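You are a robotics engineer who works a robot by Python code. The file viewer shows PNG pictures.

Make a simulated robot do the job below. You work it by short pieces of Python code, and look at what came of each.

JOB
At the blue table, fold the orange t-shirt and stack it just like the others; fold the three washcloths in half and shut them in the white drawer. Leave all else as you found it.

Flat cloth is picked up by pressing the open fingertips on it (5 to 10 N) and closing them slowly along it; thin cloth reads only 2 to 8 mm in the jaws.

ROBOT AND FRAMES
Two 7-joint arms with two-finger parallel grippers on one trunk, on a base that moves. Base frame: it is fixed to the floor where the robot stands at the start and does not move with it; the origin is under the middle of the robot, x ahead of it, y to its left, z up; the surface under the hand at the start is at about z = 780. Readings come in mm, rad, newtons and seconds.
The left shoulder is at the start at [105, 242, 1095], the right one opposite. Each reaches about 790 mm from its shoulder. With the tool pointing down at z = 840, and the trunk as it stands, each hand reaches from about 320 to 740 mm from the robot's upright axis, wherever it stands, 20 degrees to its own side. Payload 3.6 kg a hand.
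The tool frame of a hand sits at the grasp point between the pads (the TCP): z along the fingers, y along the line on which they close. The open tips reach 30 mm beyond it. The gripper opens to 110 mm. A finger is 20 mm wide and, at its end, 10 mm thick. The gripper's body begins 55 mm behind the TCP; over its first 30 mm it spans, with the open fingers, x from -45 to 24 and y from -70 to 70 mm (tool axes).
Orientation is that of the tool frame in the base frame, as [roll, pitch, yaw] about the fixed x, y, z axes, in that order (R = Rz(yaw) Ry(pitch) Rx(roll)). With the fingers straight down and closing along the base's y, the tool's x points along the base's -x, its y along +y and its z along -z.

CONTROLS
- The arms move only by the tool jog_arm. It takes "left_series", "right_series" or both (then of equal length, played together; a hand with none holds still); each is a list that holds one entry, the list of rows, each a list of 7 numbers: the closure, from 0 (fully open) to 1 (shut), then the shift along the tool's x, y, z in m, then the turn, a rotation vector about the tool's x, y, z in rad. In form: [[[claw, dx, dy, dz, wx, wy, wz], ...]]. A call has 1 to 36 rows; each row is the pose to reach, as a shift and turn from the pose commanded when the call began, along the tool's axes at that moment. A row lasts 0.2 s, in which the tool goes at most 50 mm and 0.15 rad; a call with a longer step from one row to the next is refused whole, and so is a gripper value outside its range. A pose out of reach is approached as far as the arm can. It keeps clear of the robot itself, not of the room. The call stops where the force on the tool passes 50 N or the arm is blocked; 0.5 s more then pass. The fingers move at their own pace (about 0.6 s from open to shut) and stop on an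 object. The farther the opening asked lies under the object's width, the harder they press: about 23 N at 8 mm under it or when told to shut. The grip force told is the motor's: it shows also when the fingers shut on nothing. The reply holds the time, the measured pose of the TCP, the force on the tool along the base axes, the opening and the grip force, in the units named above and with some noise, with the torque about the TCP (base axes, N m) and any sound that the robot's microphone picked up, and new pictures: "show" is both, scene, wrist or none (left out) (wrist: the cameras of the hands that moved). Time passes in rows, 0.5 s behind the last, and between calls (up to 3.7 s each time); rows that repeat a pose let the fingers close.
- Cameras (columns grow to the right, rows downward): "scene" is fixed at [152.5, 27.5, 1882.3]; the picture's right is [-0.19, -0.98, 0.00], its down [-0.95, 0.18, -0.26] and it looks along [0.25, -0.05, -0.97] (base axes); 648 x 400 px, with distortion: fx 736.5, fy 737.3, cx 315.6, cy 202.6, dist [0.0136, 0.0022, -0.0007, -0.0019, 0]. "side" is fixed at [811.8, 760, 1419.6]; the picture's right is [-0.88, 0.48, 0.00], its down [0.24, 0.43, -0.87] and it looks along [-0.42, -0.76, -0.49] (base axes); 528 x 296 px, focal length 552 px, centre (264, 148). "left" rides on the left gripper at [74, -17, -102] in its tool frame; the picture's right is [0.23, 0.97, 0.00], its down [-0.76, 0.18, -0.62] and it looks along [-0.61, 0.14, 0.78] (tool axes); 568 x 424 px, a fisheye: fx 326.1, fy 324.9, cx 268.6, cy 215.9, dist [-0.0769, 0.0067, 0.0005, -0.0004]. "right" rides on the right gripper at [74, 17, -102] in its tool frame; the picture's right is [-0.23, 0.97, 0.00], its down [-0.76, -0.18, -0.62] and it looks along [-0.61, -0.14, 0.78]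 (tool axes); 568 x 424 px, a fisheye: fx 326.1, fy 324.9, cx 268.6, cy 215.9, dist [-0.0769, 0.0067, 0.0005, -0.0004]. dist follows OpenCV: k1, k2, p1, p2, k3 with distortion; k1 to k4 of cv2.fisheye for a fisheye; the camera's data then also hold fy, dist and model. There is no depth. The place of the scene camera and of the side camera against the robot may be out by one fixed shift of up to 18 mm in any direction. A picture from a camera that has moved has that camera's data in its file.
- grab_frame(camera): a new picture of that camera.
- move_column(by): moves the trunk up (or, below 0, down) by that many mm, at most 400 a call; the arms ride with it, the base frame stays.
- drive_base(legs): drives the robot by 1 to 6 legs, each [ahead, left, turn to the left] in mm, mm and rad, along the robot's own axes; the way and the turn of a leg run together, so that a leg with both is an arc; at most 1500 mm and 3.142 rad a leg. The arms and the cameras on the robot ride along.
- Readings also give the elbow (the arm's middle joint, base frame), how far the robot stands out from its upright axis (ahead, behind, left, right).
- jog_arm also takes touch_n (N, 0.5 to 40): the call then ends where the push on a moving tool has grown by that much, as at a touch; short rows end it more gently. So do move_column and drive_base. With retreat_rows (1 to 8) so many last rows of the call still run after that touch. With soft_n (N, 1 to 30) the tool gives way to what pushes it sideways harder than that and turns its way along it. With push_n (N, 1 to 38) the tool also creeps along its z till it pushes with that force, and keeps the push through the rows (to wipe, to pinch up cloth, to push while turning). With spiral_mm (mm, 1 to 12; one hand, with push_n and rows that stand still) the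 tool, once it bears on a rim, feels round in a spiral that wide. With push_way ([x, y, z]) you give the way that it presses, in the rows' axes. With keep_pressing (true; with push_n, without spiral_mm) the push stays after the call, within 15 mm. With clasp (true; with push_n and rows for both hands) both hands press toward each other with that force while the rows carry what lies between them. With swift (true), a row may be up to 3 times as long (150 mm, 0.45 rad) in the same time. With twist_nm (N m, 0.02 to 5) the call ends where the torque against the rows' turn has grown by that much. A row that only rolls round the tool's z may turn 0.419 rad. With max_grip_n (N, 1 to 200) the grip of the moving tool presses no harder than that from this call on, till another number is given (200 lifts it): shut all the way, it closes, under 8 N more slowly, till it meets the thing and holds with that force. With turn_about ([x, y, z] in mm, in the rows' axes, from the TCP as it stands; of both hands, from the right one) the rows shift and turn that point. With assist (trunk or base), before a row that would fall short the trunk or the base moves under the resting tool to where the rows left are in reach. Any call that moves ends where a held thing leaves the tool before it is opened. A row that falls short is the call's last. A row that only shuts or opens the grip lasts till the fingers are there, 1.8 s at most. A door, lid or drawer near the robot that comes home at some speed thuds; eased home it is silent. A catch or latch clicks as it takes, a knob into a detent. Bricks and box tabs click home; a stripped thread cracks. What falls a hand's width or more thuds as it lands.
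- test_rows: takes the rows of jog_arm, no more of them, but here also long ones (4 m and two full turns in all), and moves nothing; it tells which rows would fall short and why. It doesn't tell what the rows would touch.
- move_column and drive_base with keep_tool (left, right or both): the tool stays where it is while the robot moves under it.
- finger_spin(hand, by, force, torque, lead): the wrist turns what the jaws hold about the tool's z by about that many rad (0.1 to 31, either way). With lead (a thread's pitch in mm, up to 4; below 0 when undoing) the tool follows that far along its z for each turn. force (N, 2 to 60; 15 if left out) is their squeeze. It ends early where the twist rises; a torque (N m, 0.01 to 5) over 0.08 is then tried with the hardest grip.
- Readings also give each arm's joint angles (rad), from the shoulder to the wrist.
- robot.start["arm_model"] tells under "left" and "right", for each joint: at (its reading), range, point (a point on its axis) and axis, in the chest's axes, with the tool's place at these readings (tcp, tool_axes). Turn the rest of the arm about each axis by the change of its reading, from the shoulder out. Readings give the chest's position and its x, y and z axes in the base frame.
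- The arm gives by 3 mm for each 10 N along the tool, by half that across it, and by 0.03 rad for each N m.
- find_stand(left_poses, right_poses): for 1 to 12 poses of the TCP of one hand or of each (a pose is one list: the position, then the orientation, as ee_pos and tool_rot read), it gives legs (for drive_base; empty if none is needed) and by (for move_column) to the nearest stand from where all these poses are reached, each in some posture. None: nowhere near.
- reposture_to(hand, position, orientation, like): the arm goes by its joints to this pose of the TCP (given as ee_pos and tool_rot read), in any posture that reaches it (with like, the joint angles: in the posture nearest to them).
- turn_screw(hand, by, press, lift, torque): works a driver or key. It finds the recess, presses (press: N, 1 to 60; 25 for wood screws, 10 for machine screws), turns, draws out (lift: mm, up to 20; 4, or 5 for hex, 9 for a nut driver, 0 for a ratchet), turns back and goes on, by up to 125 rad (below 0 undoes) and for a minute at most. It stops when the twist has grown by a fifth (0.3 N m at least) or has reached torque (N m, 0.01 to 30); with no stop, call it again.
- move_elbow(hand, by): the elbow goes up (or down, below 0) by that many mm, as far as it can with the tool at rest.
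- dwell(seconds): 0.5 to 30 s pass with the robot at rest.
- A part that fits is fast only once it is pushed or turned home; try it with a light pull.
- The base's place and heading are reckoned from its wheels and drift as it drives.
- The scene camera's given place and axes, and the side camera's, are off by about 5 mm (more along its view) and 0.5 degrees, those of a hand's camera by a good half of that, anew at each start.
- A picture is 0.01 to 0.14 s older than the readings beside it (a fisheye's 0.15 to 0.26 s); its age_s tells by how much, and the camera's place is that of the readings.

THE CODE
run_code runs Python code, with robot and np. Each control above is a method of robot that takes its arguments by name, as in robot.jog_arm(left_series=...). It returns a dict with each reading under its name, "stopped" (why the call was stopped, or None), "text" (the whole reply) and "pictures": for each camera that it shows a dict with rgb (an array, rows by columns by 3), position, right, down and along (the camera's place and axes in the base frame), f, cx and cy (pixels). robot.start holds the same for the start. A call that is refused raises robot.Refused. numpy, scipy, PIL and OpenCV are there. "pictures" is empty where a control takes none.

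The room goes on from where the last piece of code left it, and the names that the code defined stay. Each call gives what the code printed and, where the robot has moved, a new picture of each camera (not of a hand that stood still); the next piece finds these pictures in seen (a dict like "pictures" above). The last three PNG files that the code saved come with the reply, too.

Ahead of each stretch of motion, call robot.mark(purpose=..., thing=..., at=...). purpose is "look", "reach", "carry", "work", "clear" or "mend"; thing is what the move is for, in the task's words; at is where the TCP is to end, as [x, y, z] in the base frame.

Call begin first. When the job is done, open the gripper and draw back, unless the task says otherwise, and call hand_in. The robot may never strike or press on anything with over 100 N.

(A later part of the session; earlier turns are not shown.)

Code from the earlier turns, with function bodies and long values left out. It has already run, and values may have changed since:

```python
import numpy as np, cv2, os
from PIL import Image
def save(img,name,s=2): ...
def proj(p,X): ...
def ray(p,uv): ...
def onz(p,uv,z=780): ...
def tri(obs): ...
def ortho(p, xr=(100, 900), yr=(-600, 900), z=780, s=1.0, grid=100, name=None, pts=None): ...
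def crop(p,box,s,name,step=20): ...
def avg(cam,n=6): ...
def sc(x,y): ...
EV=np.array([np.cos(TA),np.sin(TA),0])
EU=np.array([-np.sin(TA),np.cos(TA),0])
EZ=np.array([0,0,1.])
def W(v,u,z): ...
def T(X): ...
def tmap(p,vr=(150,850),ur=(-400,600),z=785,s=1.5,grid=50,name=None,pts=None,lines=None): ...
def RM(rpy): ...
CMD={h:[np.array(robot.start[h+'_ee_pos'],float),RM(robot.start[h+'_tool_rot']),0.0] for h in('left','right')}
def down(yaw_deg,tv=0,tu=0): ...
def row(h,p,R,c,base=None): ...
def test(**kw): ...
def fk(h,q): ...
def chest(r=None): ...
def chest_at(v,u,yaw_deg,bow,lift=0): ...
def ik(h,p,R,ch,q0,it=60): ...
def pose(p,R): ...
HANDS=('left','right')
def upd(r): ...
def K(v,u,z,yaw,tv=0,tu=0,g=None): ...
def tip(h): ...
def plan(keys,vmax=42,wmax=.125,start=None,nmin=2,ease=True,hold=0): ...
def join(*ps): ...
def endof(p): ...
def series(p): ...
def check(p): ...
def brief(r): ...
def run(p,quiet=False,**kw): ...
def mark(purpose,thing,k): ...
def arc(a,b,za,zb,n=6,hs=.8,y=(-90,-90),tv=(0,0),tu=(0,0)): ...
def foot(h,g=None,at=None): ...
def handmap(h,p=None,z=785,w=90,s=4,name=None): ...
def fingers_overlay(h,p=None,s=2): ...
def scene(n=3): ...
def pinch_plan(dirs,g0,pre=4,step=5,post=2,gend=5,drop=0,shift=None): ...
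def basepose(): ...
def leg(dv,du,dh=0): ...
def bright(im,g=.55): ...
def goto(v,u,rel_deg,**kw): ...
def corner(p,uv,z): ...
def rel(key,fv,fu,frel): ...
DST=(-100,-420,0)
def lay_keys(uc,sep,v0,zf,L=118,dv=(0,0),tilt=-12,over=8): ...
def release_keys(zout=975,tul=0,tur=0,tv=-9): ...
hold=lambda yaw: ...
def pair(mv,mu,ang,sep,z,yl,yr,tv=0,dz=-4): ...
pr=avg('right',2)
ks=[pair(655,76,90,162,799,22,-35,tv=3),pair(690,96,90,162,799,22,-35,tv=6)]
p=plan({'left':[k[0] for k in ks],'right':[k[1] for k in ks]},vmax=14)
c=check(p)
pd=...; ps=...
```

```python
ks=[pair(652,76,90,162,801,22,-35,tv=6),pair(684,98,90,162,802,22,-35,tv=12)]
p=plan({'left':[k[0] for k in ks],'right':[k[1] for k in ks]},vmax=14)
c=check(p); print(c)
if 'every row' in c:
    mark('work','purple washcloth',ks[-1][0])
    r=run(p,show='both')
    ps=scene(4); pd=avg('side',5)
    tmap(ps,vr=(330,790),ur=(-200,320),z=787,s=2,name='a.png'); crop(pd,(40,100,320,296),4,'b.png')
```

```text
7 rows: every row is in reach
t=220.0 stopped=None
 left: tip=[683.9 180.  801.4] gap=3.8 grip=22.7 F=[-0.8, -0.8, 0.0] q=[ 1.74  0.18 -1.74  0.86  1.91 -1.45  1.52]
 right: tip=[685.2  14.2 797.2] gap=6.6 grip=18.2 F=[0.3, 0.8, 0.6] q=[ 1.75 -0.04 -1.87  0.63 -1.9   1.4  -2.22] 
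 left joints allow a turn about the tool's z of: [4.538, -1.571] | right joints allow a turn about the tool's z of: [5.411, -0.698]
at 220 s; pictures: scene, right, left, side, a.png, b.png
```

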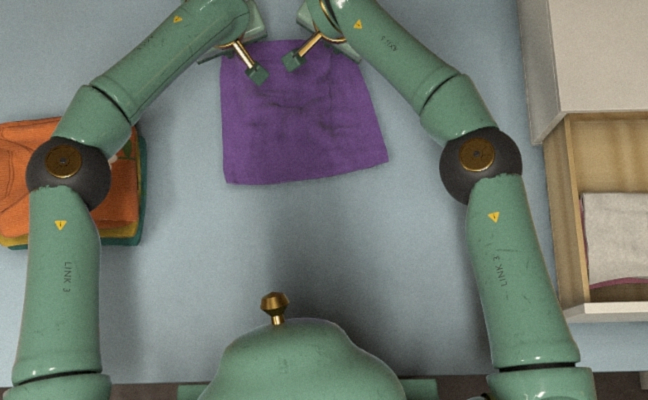

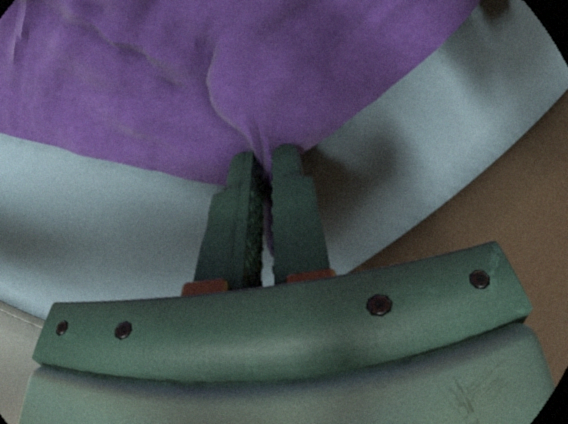

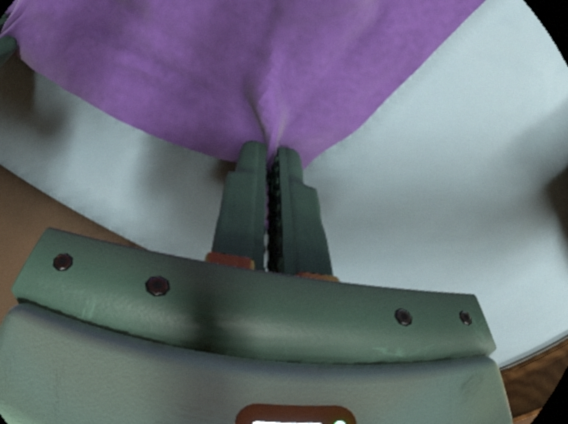

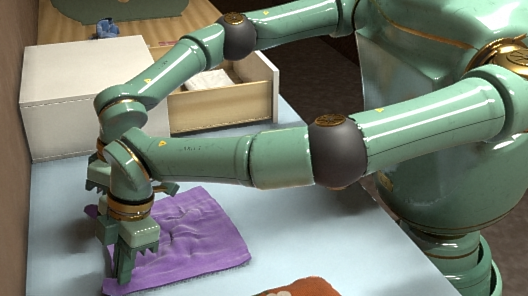

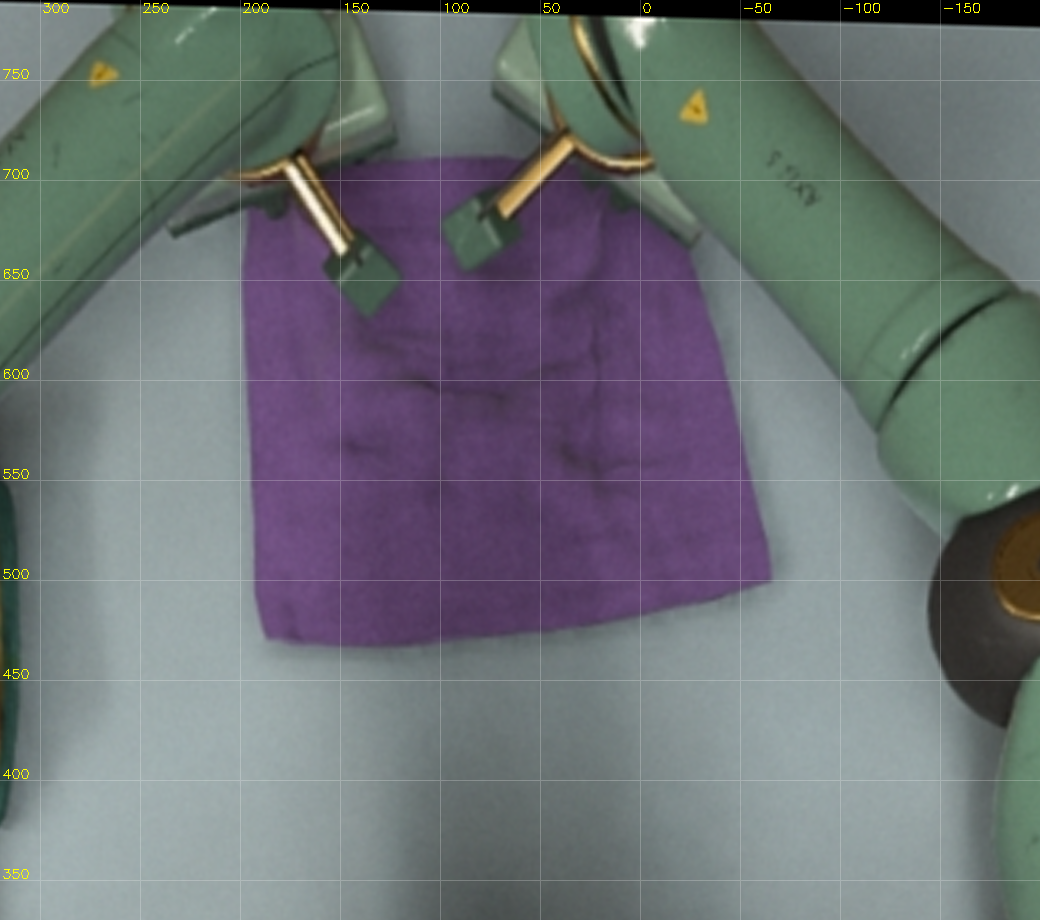

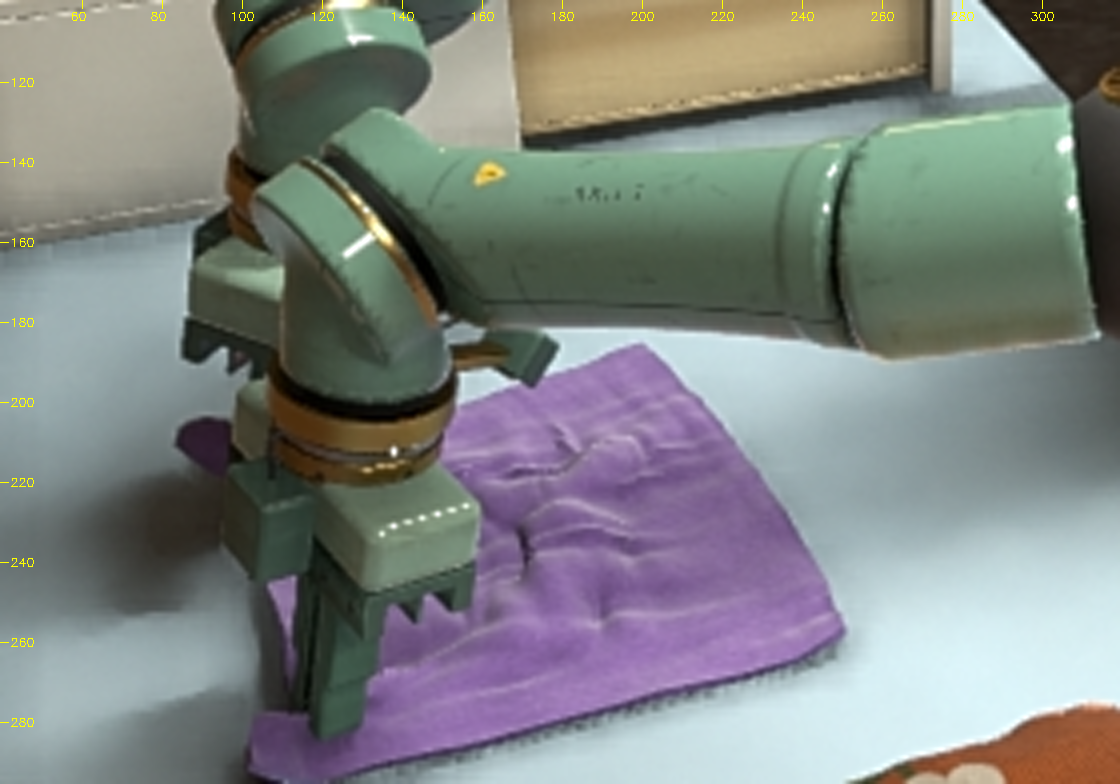

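```python
out={}
for h,s,dr,g1 in (('left',1,8,42),('right',-1,12,50)):
    p0,R,c=CMD[h]; y=R[:,1].copy(); y[2]=0; y=y/np.linalg.norm(y)*s
    p1=p0-EZ*dr
    L=[(p0-EZ*dr*.6,R,1.0),(p1,R,1.0),(p1,R,1.0),(p1,R,1.0)]
    for f in (.25,.5,.75,1): 
        g=6+(g1-6)*f; L.append((p1+y*(g-6)/2*.9,R,1-g/110))
    L.append(L[-1]); out[h]=L
print(check(out))
mark('clear','purple washcloth',out['left'][-1][0])
r=run(out,push_n=3,show='both')
```

```text
9 rows: every row is in reach
t=222.3 stopped=None
 left: tip=[677.7 194.8 792.6] gap=42.1 grip=0.0 F=[-0.1, -0.7, 0.4] q=[ 1.72  0.23 -1.74  0.93  1.88 -1.43  1.54]
 right: tip=[674.6  -1.6 785. ] gap=49.9 grip=0.0 F=[0.2, 0.6, 1.1] q=[ 1.76  0.06 -1.88  0.8  -1.93  1.36 -2.13] 
 left joints allow a turn about the tool's z of: [4.538, -1.745] | right joints allow a turn about the tool's z of: [5.411, -0.873]
at 222 s; pictures: scene, right, left, side
```

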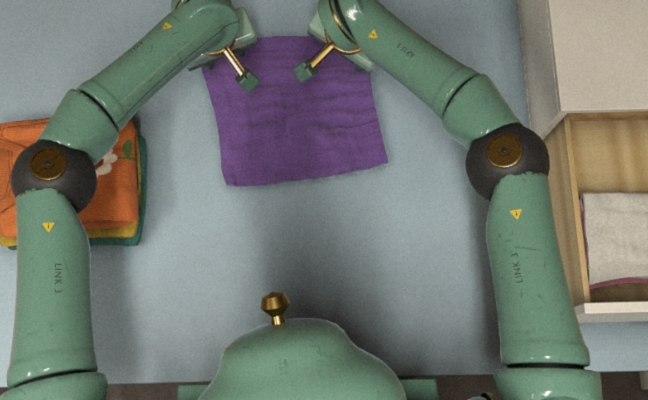

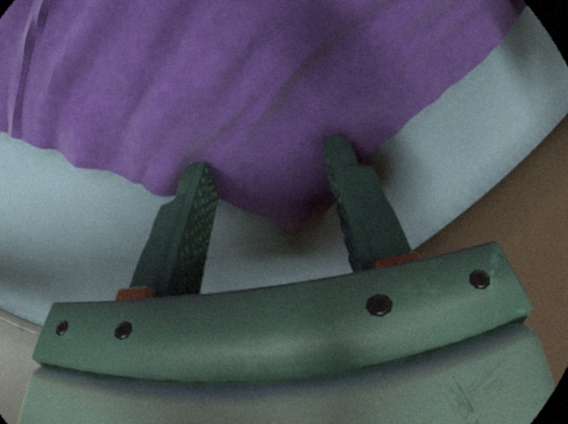

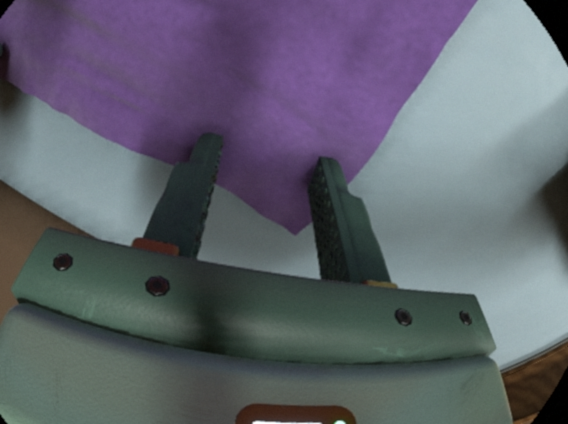

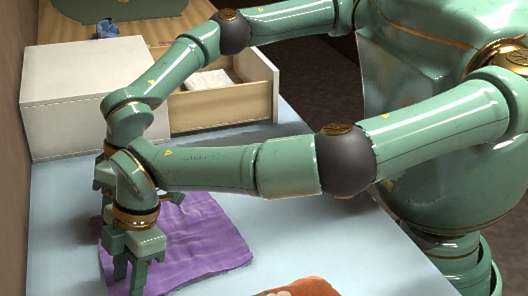

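```python
ps=scene(5); pl=avg('left',4); pr=avg('right',4)
tmap(ps,vr=(400,790),ur=(-130,290),z=787,s=2.5,name='a.png')
print('D left',corner(pl,(297,235),790),'A right',corner(pr,(294,231),784))
print('B scene',corner(ps,(227,185),787),'C scene',corner(ps,(388,162),787))
pb=dict(pl); pb['rgb']=bright(pl['rgb'],.8)
a=tmap(pb,vr=(520,760),ur=(80,280),z=790,s=3,grid=20,lines=[T(l)[:,:2] for l in foot('left')])
pb=dict(pr); pb['rgb']=bright(pr['rgb'],.7)
b=tmap(pb,vr=(520,760),ur=(-100,100),z=784,s=3,grid=20,lines=[T(l)[:,:2] for l in foot('right')])
Image.fromarray(np.hstack([a,b])).save('b.png')
```

```text
D left [713.  238.3 790. ] A right [720.1 -29.5 784. ]
B scene [466.8 185.6 787. ] C scene [497.7 -65.3 787. ]
at 222 s; pictures: a.png, b.png
```

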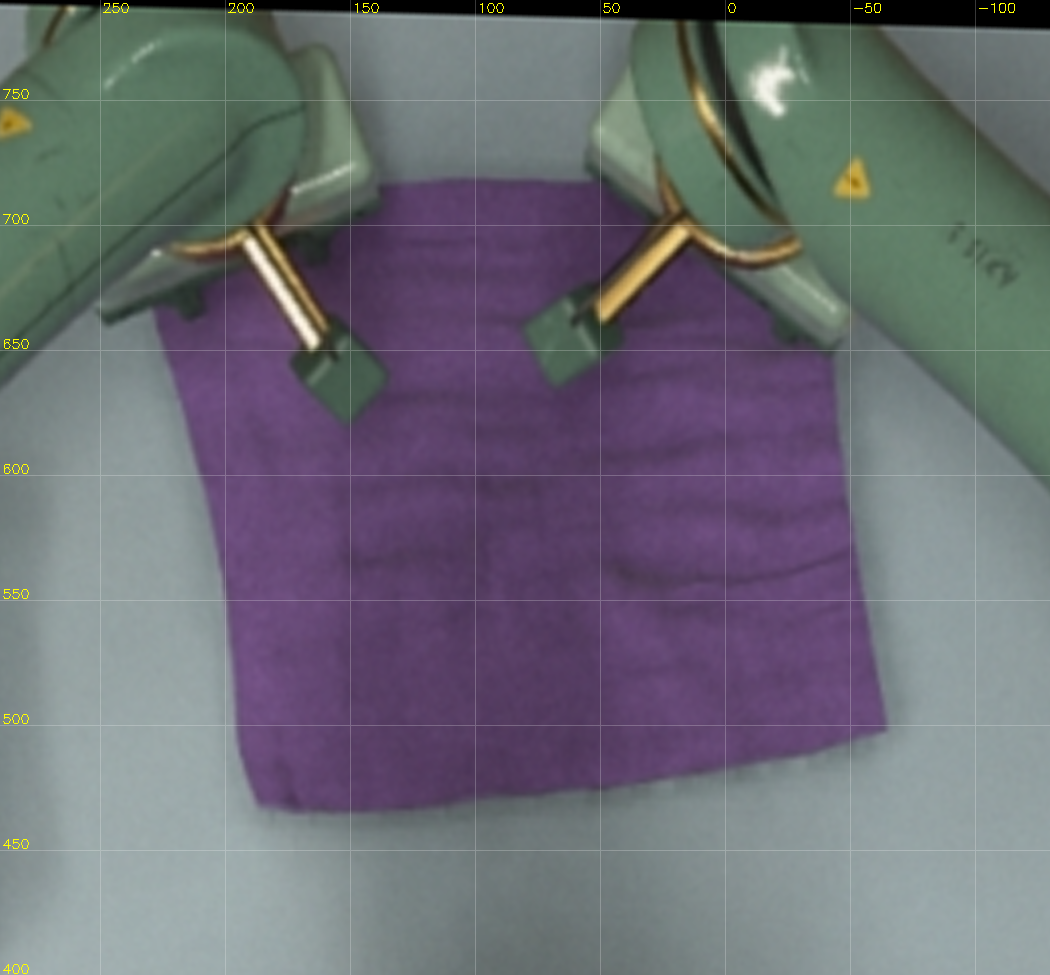

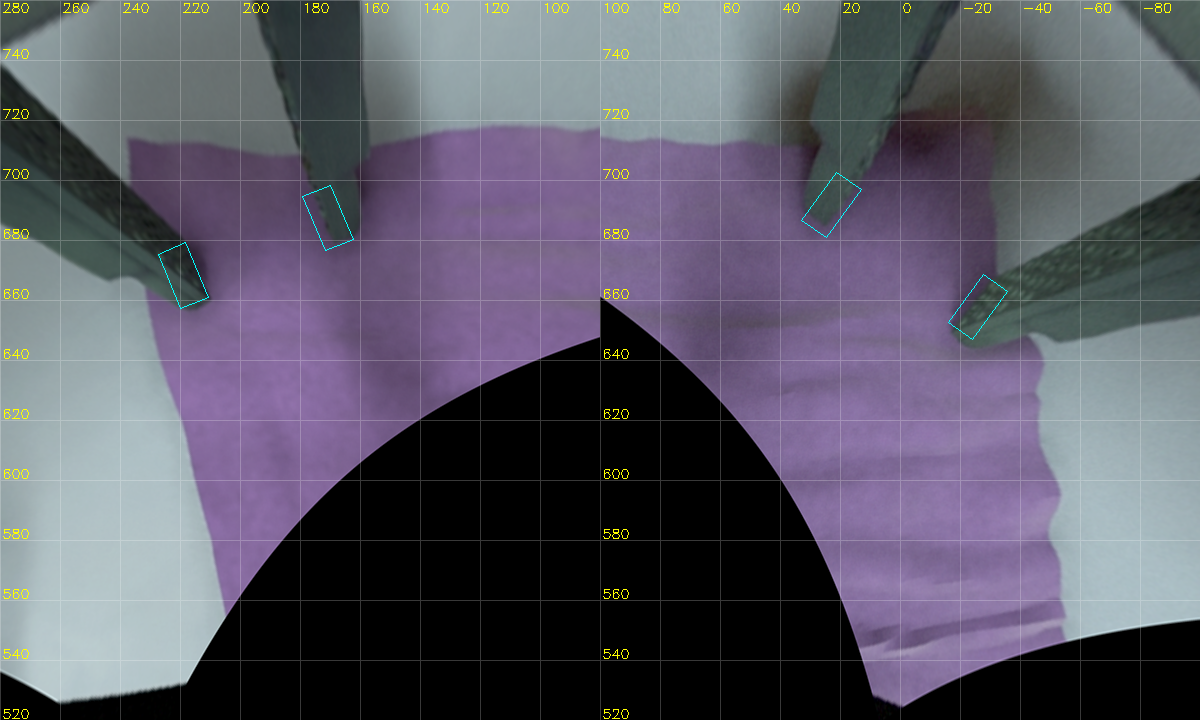

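```python
p0,R,c=CMD['right']; d=EV*25+EU*2
out={'right':[(p0-EZ*1,R,c)]*2+[(p0-EZ*1+d*f,R,c) for f in (.2,.45,.7,.9,1)]}
print(check(out))
mark('work','purple washcloth',out['right'][-1][0])
r=run(out,push_n=4,show='both')
ps=scene(5); pr=avg('right',4)
a=tmap(ps,vr=(430,780),ur=(-110,270),z=787,s=2.2)
pb=dict(pr); pb['rgb']=bright(pr['rgb'],.7)
b=tmap(pb,vr=(430,780),ur=(-110,120),z=784,s=2.2,grid=50,lines=[T(l)[:,:2] for l in foot('right')])
Image.fromarray(np.hstack([a,b])).save('b.png')
```

```text
7 rows: every row is in reach
t=224.0 stopped=None
 left: tip=[677.8 195.  792.8] gap=42.3 grip=0.1 F=[-0.3, -0.2, 0.2] q=[ 1.72  0.23 -1.74  0.93  1.88 -1.43  1.53]
 right: tip=[6.991e+02 2.000e-01 7.837e+02] gap=50.1 grip=0.2 F=[-0.4, -0.1, 1.9] q=[ 1.7  -0.12 -1.86  0.39 -1.86  1.4  -2.39] 
 right joints allow a turn about the tool's z of: [5.411, -0.698]
at 224 s; pictures: scene, right, side, b.png
```

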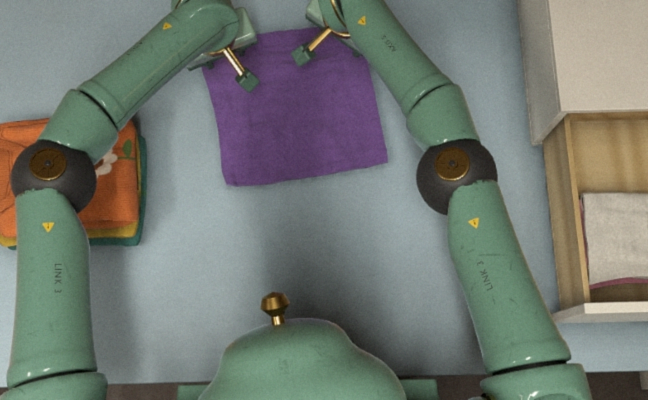

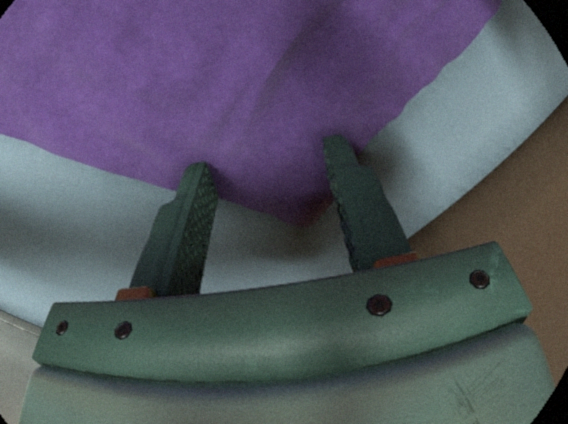

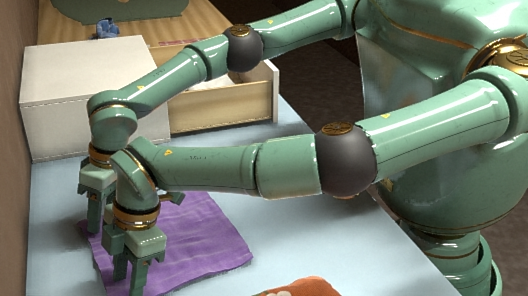

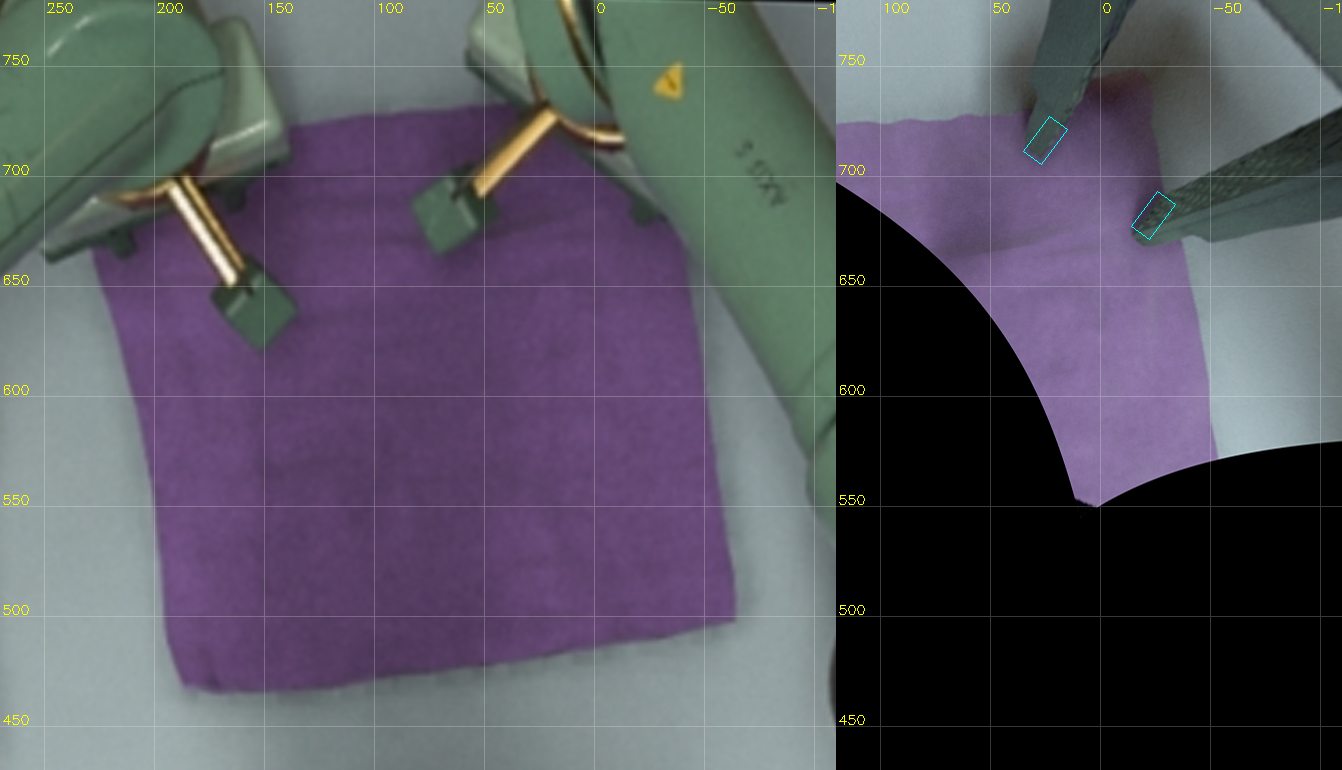

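```python
tl,tr=tip('left'),tip('right')
kl=[K(tl[0]-3,tl[1],tl[2]+22,18,11,g=42),K(645,192,845,-20,6,g=44),K(607,186,835,-65,1,g=44),K(592,183,806,-83,0,g=44),K(592,183,792,-83,0,g=44)]
kr=[K(tr[0]-4,tr[1],tr[2]+22,-36,11,g=50),K(665,-8,840,-52,6,g=46),K(631,-15,830,-74,1,g=44),K(617,-17,801,-83,0,g=44),K(617,-17,786,-83,0,g=44)]
p=plan({'left':kl,'right':kr},vmax=30,wmax=.14)
c=check(p); print(c)
if 'every row' in c:
    mark('reach','purple washcloth',kl[-1])
    r=run(p,show='both')
    ps=scene(4); pl=avg('left',4); pr=avg('right',4)
    tmap(ps,vr=(430,780),ur=(-110,290),z=787,s=2.2,name='a.png',lines=[T(l)[:,:2] for h in HANDS for l in foot(h)])
    pb=dict(pl); pb['rgb']=bright(pl['rgb'],.8)
    a=tmap(pb,vr=(440,780),ur=(80,280),z=789,s=2.4,grid=20,lines=[T(l)[:,:2] for l in foot('left')])
    pb=dict(pr); pb['rgb']=bright(pr['rgb'],.7)
    b=tmap(pb,vr=(440,780),ur=(-100,100),z=783,s=2.4,grid=20,lines=[T(l)[:,:2] for l in foot('right')])
    Image.fromarray(np.hstack([a,b])).save('b.png')
```

```text
15 rows: every row is in reach
t=227.6 stopped=None
 left: tip=[592.2 182.8 791.8] gap=42.3 grip=0.0 F=[-0.1, 0.0, 0.0] q=[ 1.63  0.33 -1.53  1.21  1.98 -1.8  -0.  ]
 right: tip=[617.5 -17.2 785.4] gap=44.1 grip=0.0 F=[-0.1, 0.1, 0.6] q=[ 1.78  0.16 -1.86  0.96 -1.89  1.56 -1.36] 
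 left joints allow a turn about the tool's z of: [3.142, -3.491] | right joints allow a turn about the tool's z of: [4.538, -1.571]
at 228 s; pictures: scene, right, left, side, a.png, b.png
```

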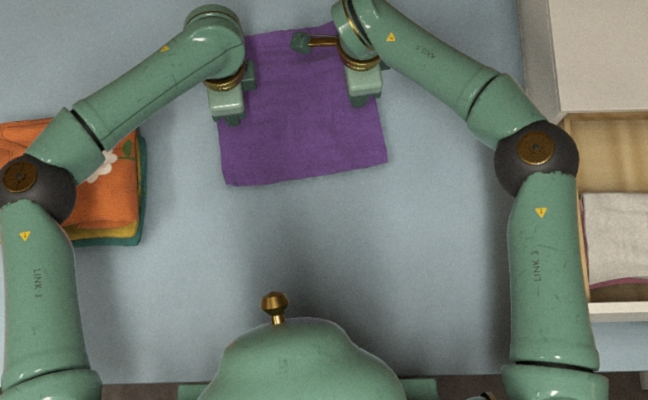

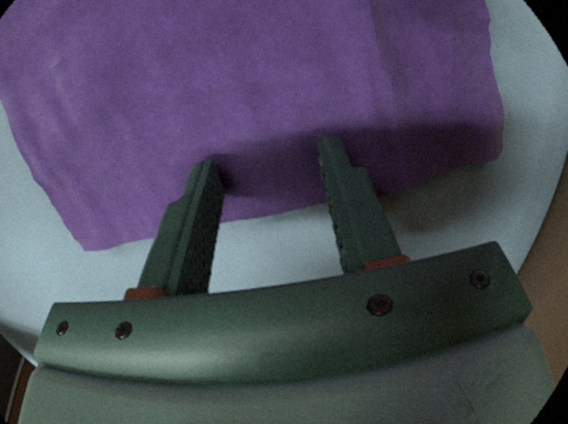

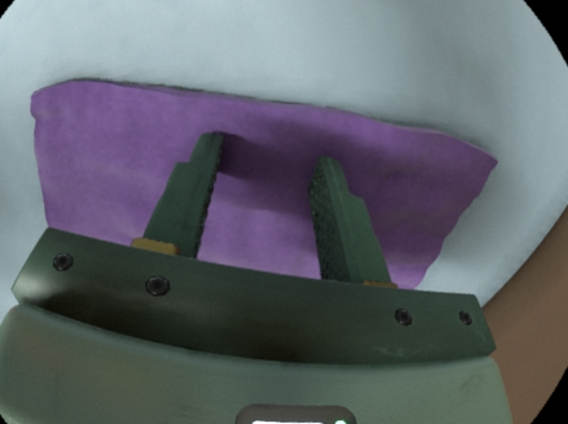

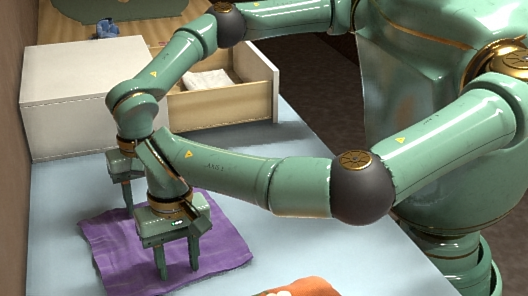

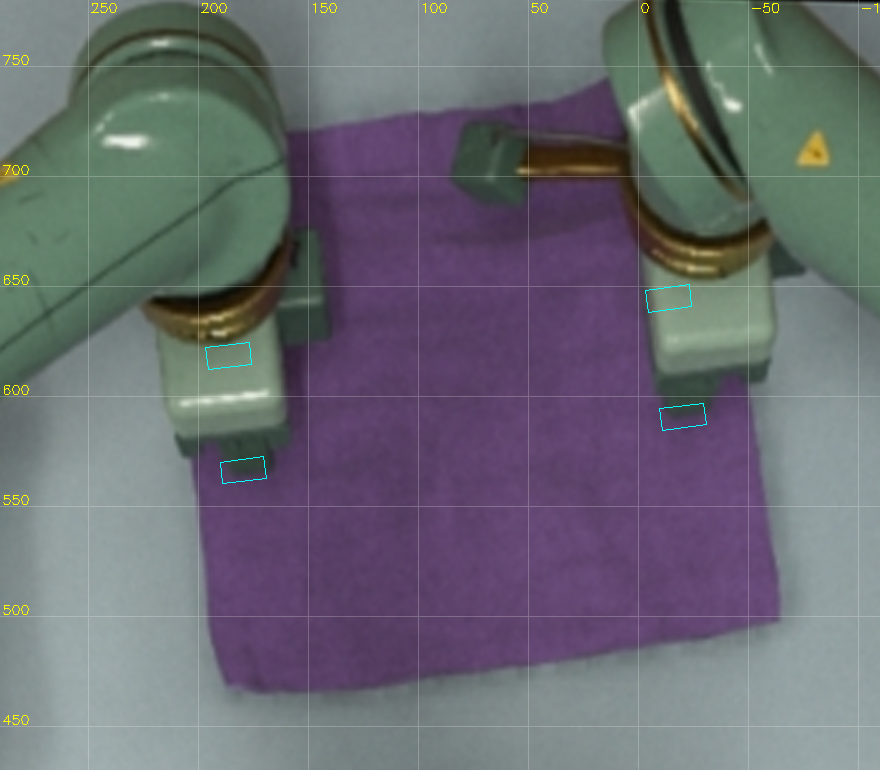

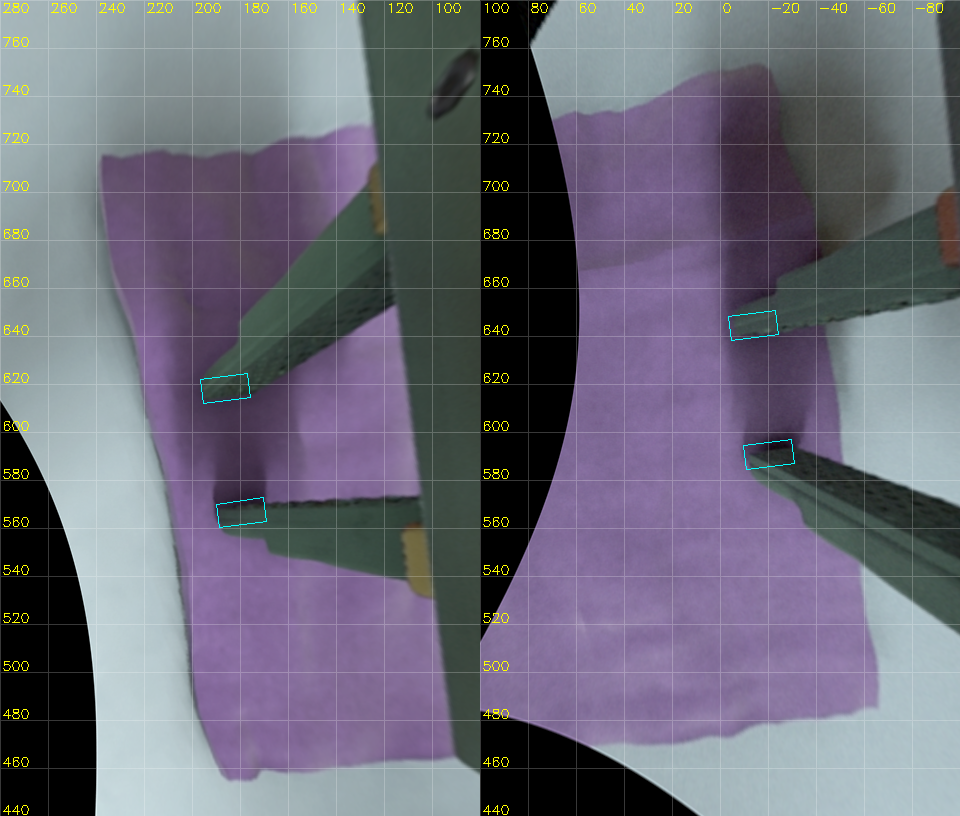

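```python
p=pinch_plan({'left':(0,0),'right':(0,0)},43,pre=5,gend=6,step=5,shift={'left':(-2,0),'right':(-2,0)})
mark('reach','purple washcloth',CMD['left'][0])
r=run(p,push_n=8,show='both')
```

```text
t=235.7 stopped=None
 left: tip=[590.2 182.7 786.9] gap=7.9 grip=3.9 F=[-0.5, 1.0, 7.6] q=[ 1.61  0.34 -1.53  1.22  1.96 -1.79 -0.  ]
 right: tip=[615.4 -16.7 778.1] gap=4.6 grip=15.4 F=[-0.3, -0.1, 8.2] q=[ 1.76  0.16 -1.86  0.97 -1.9   1.54 -1.35] 
 left joints allow a turn about the tool's z of: [2.967, -3.491] | right joints allow a turn about the tool's z of: [4.538, -1.571]
at 236 s; pictures: scene, right, left, side
```

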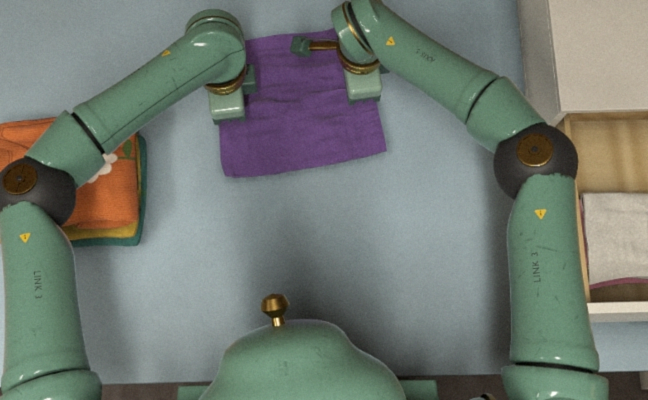

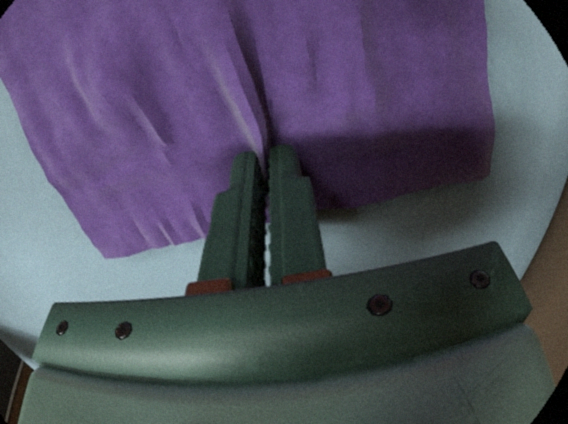

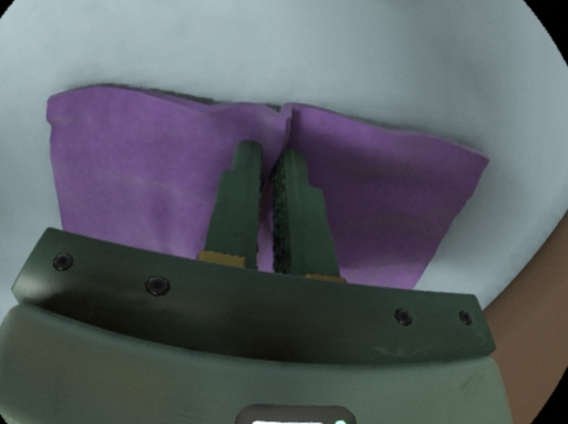

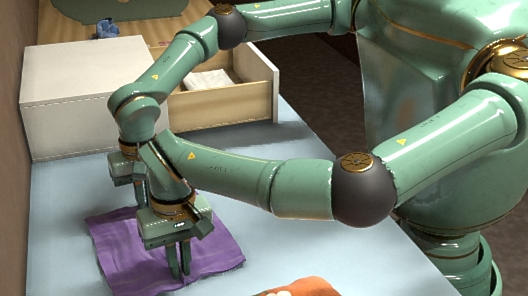

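```python
tl,tr=tip('left'),tip('right')
EL=rel(K(318,-359,1070,-90),*DST); ER=rel(K(318,-561,1066,-90),*DST)
kl=[K(tl[0],tl[1],tl[2]+20,-83),K(588,183,880,-83),K(570,178,965,-84),K(490,152,1040,-87),EL]
kr=[K(tr[0],tr[1],tr[2]+24,-83),K(612,-17,875,-83),K(590,-23,961,-84),K(500,-49.5,1036,-87),ER]
print([round(float(np.linalg.norm(a[0]-b[0])),1) for a,b in zip(kl,kr)])
p=plan({'left':kl,'right':kr},vmax=30)
c=check(p); print(c)
if 'every row' in c:
    mark('work','purple washcloth',EL)
    r=run(p,show='both')
    pd=avg('side',3); crop(bright(pd['rgb'],.7),(180,20,360,220),5,'b.png')
```

```text
[201.0, 201.5, 202.0, 201.8, 202.0]
15 rows: every row is in reach
t=239.2 stopped=None
 left: tip=[ 404.2  131.5 1066.5] gap=4.2 grip=22.2 F=[0.1, -0.1, 0.1] q=[ 2.33  0.43 -1.54  1.84  2.8  -2.06  0.58]
 right: tip=[ 403.7  -70.9 1062.5] gap=4.5 grip=14.6 F=[0.5, 0.8, 0.6] q=[ 2.42  0.65 -1.66  1.97 -1.7   2.03 -0.93] 
 left joints allow a turn about the tool's z of: [3.84, -2.793] | right joints allow a turn about the tool's z of: [4.014, -1.92]
at 239 s; pictures: scene, right, left, side, b.png
```

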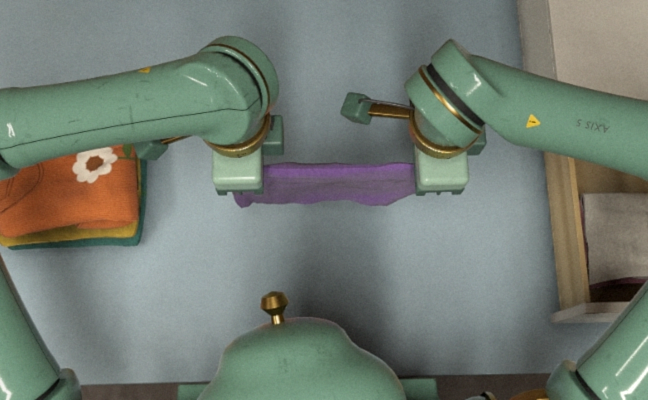

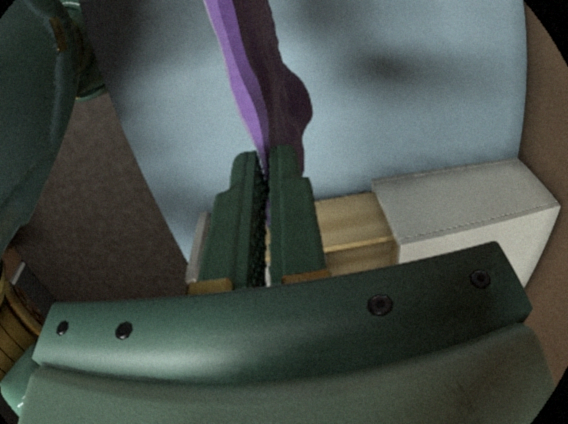

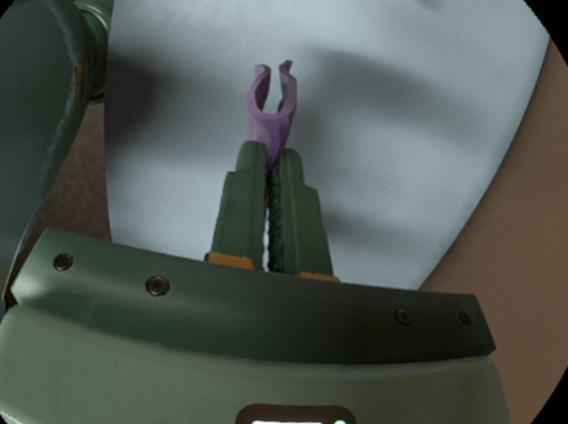

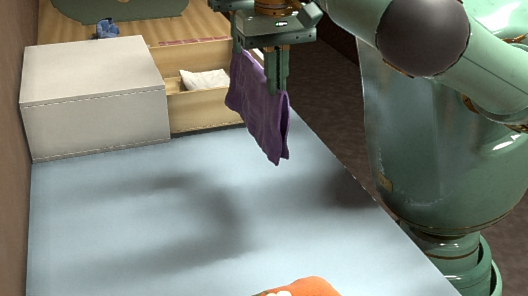

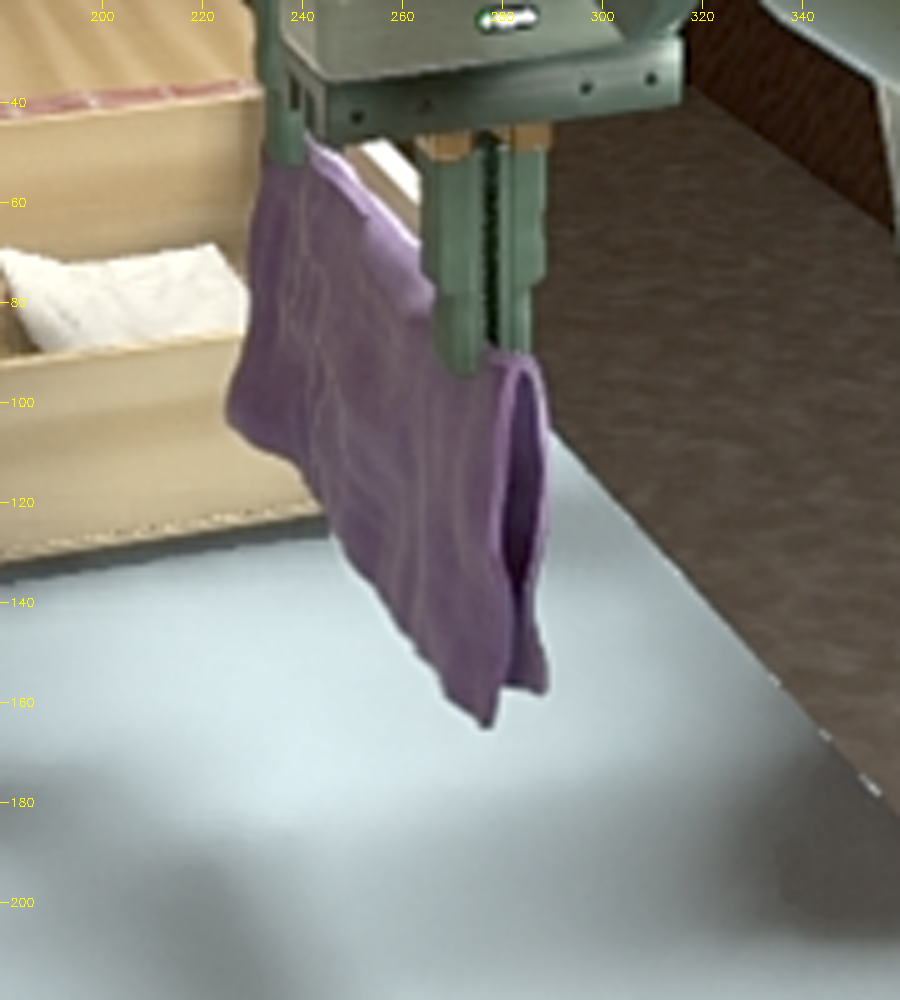

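```python
mark('carry','purple washcloth',K(318,-359,1070,-90))
r=goto(*DST)
pl=avg('left',4); pr=avg('right',4); pd=avg('side',3)
a=tmap(pl,vr=(200,600),ur=(-680,-220),z=820,s=2,grid=50); b=tmap(pr,vr=(200,600),ur=(-700,-240),z=820,s=2,grid=50)
Image.fromarray(bright(np.hstack([a,b]),.8)).save('a.png')
a=tmap(pl,vr=(200,600),ur=(-680,-220),z=897,s=2,grid=50); b=tmap(pr,vr=(200,600),ur=(-700,-240),z=897,s=2,grid=50)
Image.fromarray(bright(np.hstack([a,b]),.8)).save('b.png')
```

```text
leg [-8.68210e+01 -4.87117e+02 -5.00000e-03] stopped None t 242.8 base [-107.4 -407.1] -0.2 tips [ 317. -345. 1066.] [ 316. -548. 1063.]
at 243 s; pictures: scene, right, left, side, a.png, b.png
```

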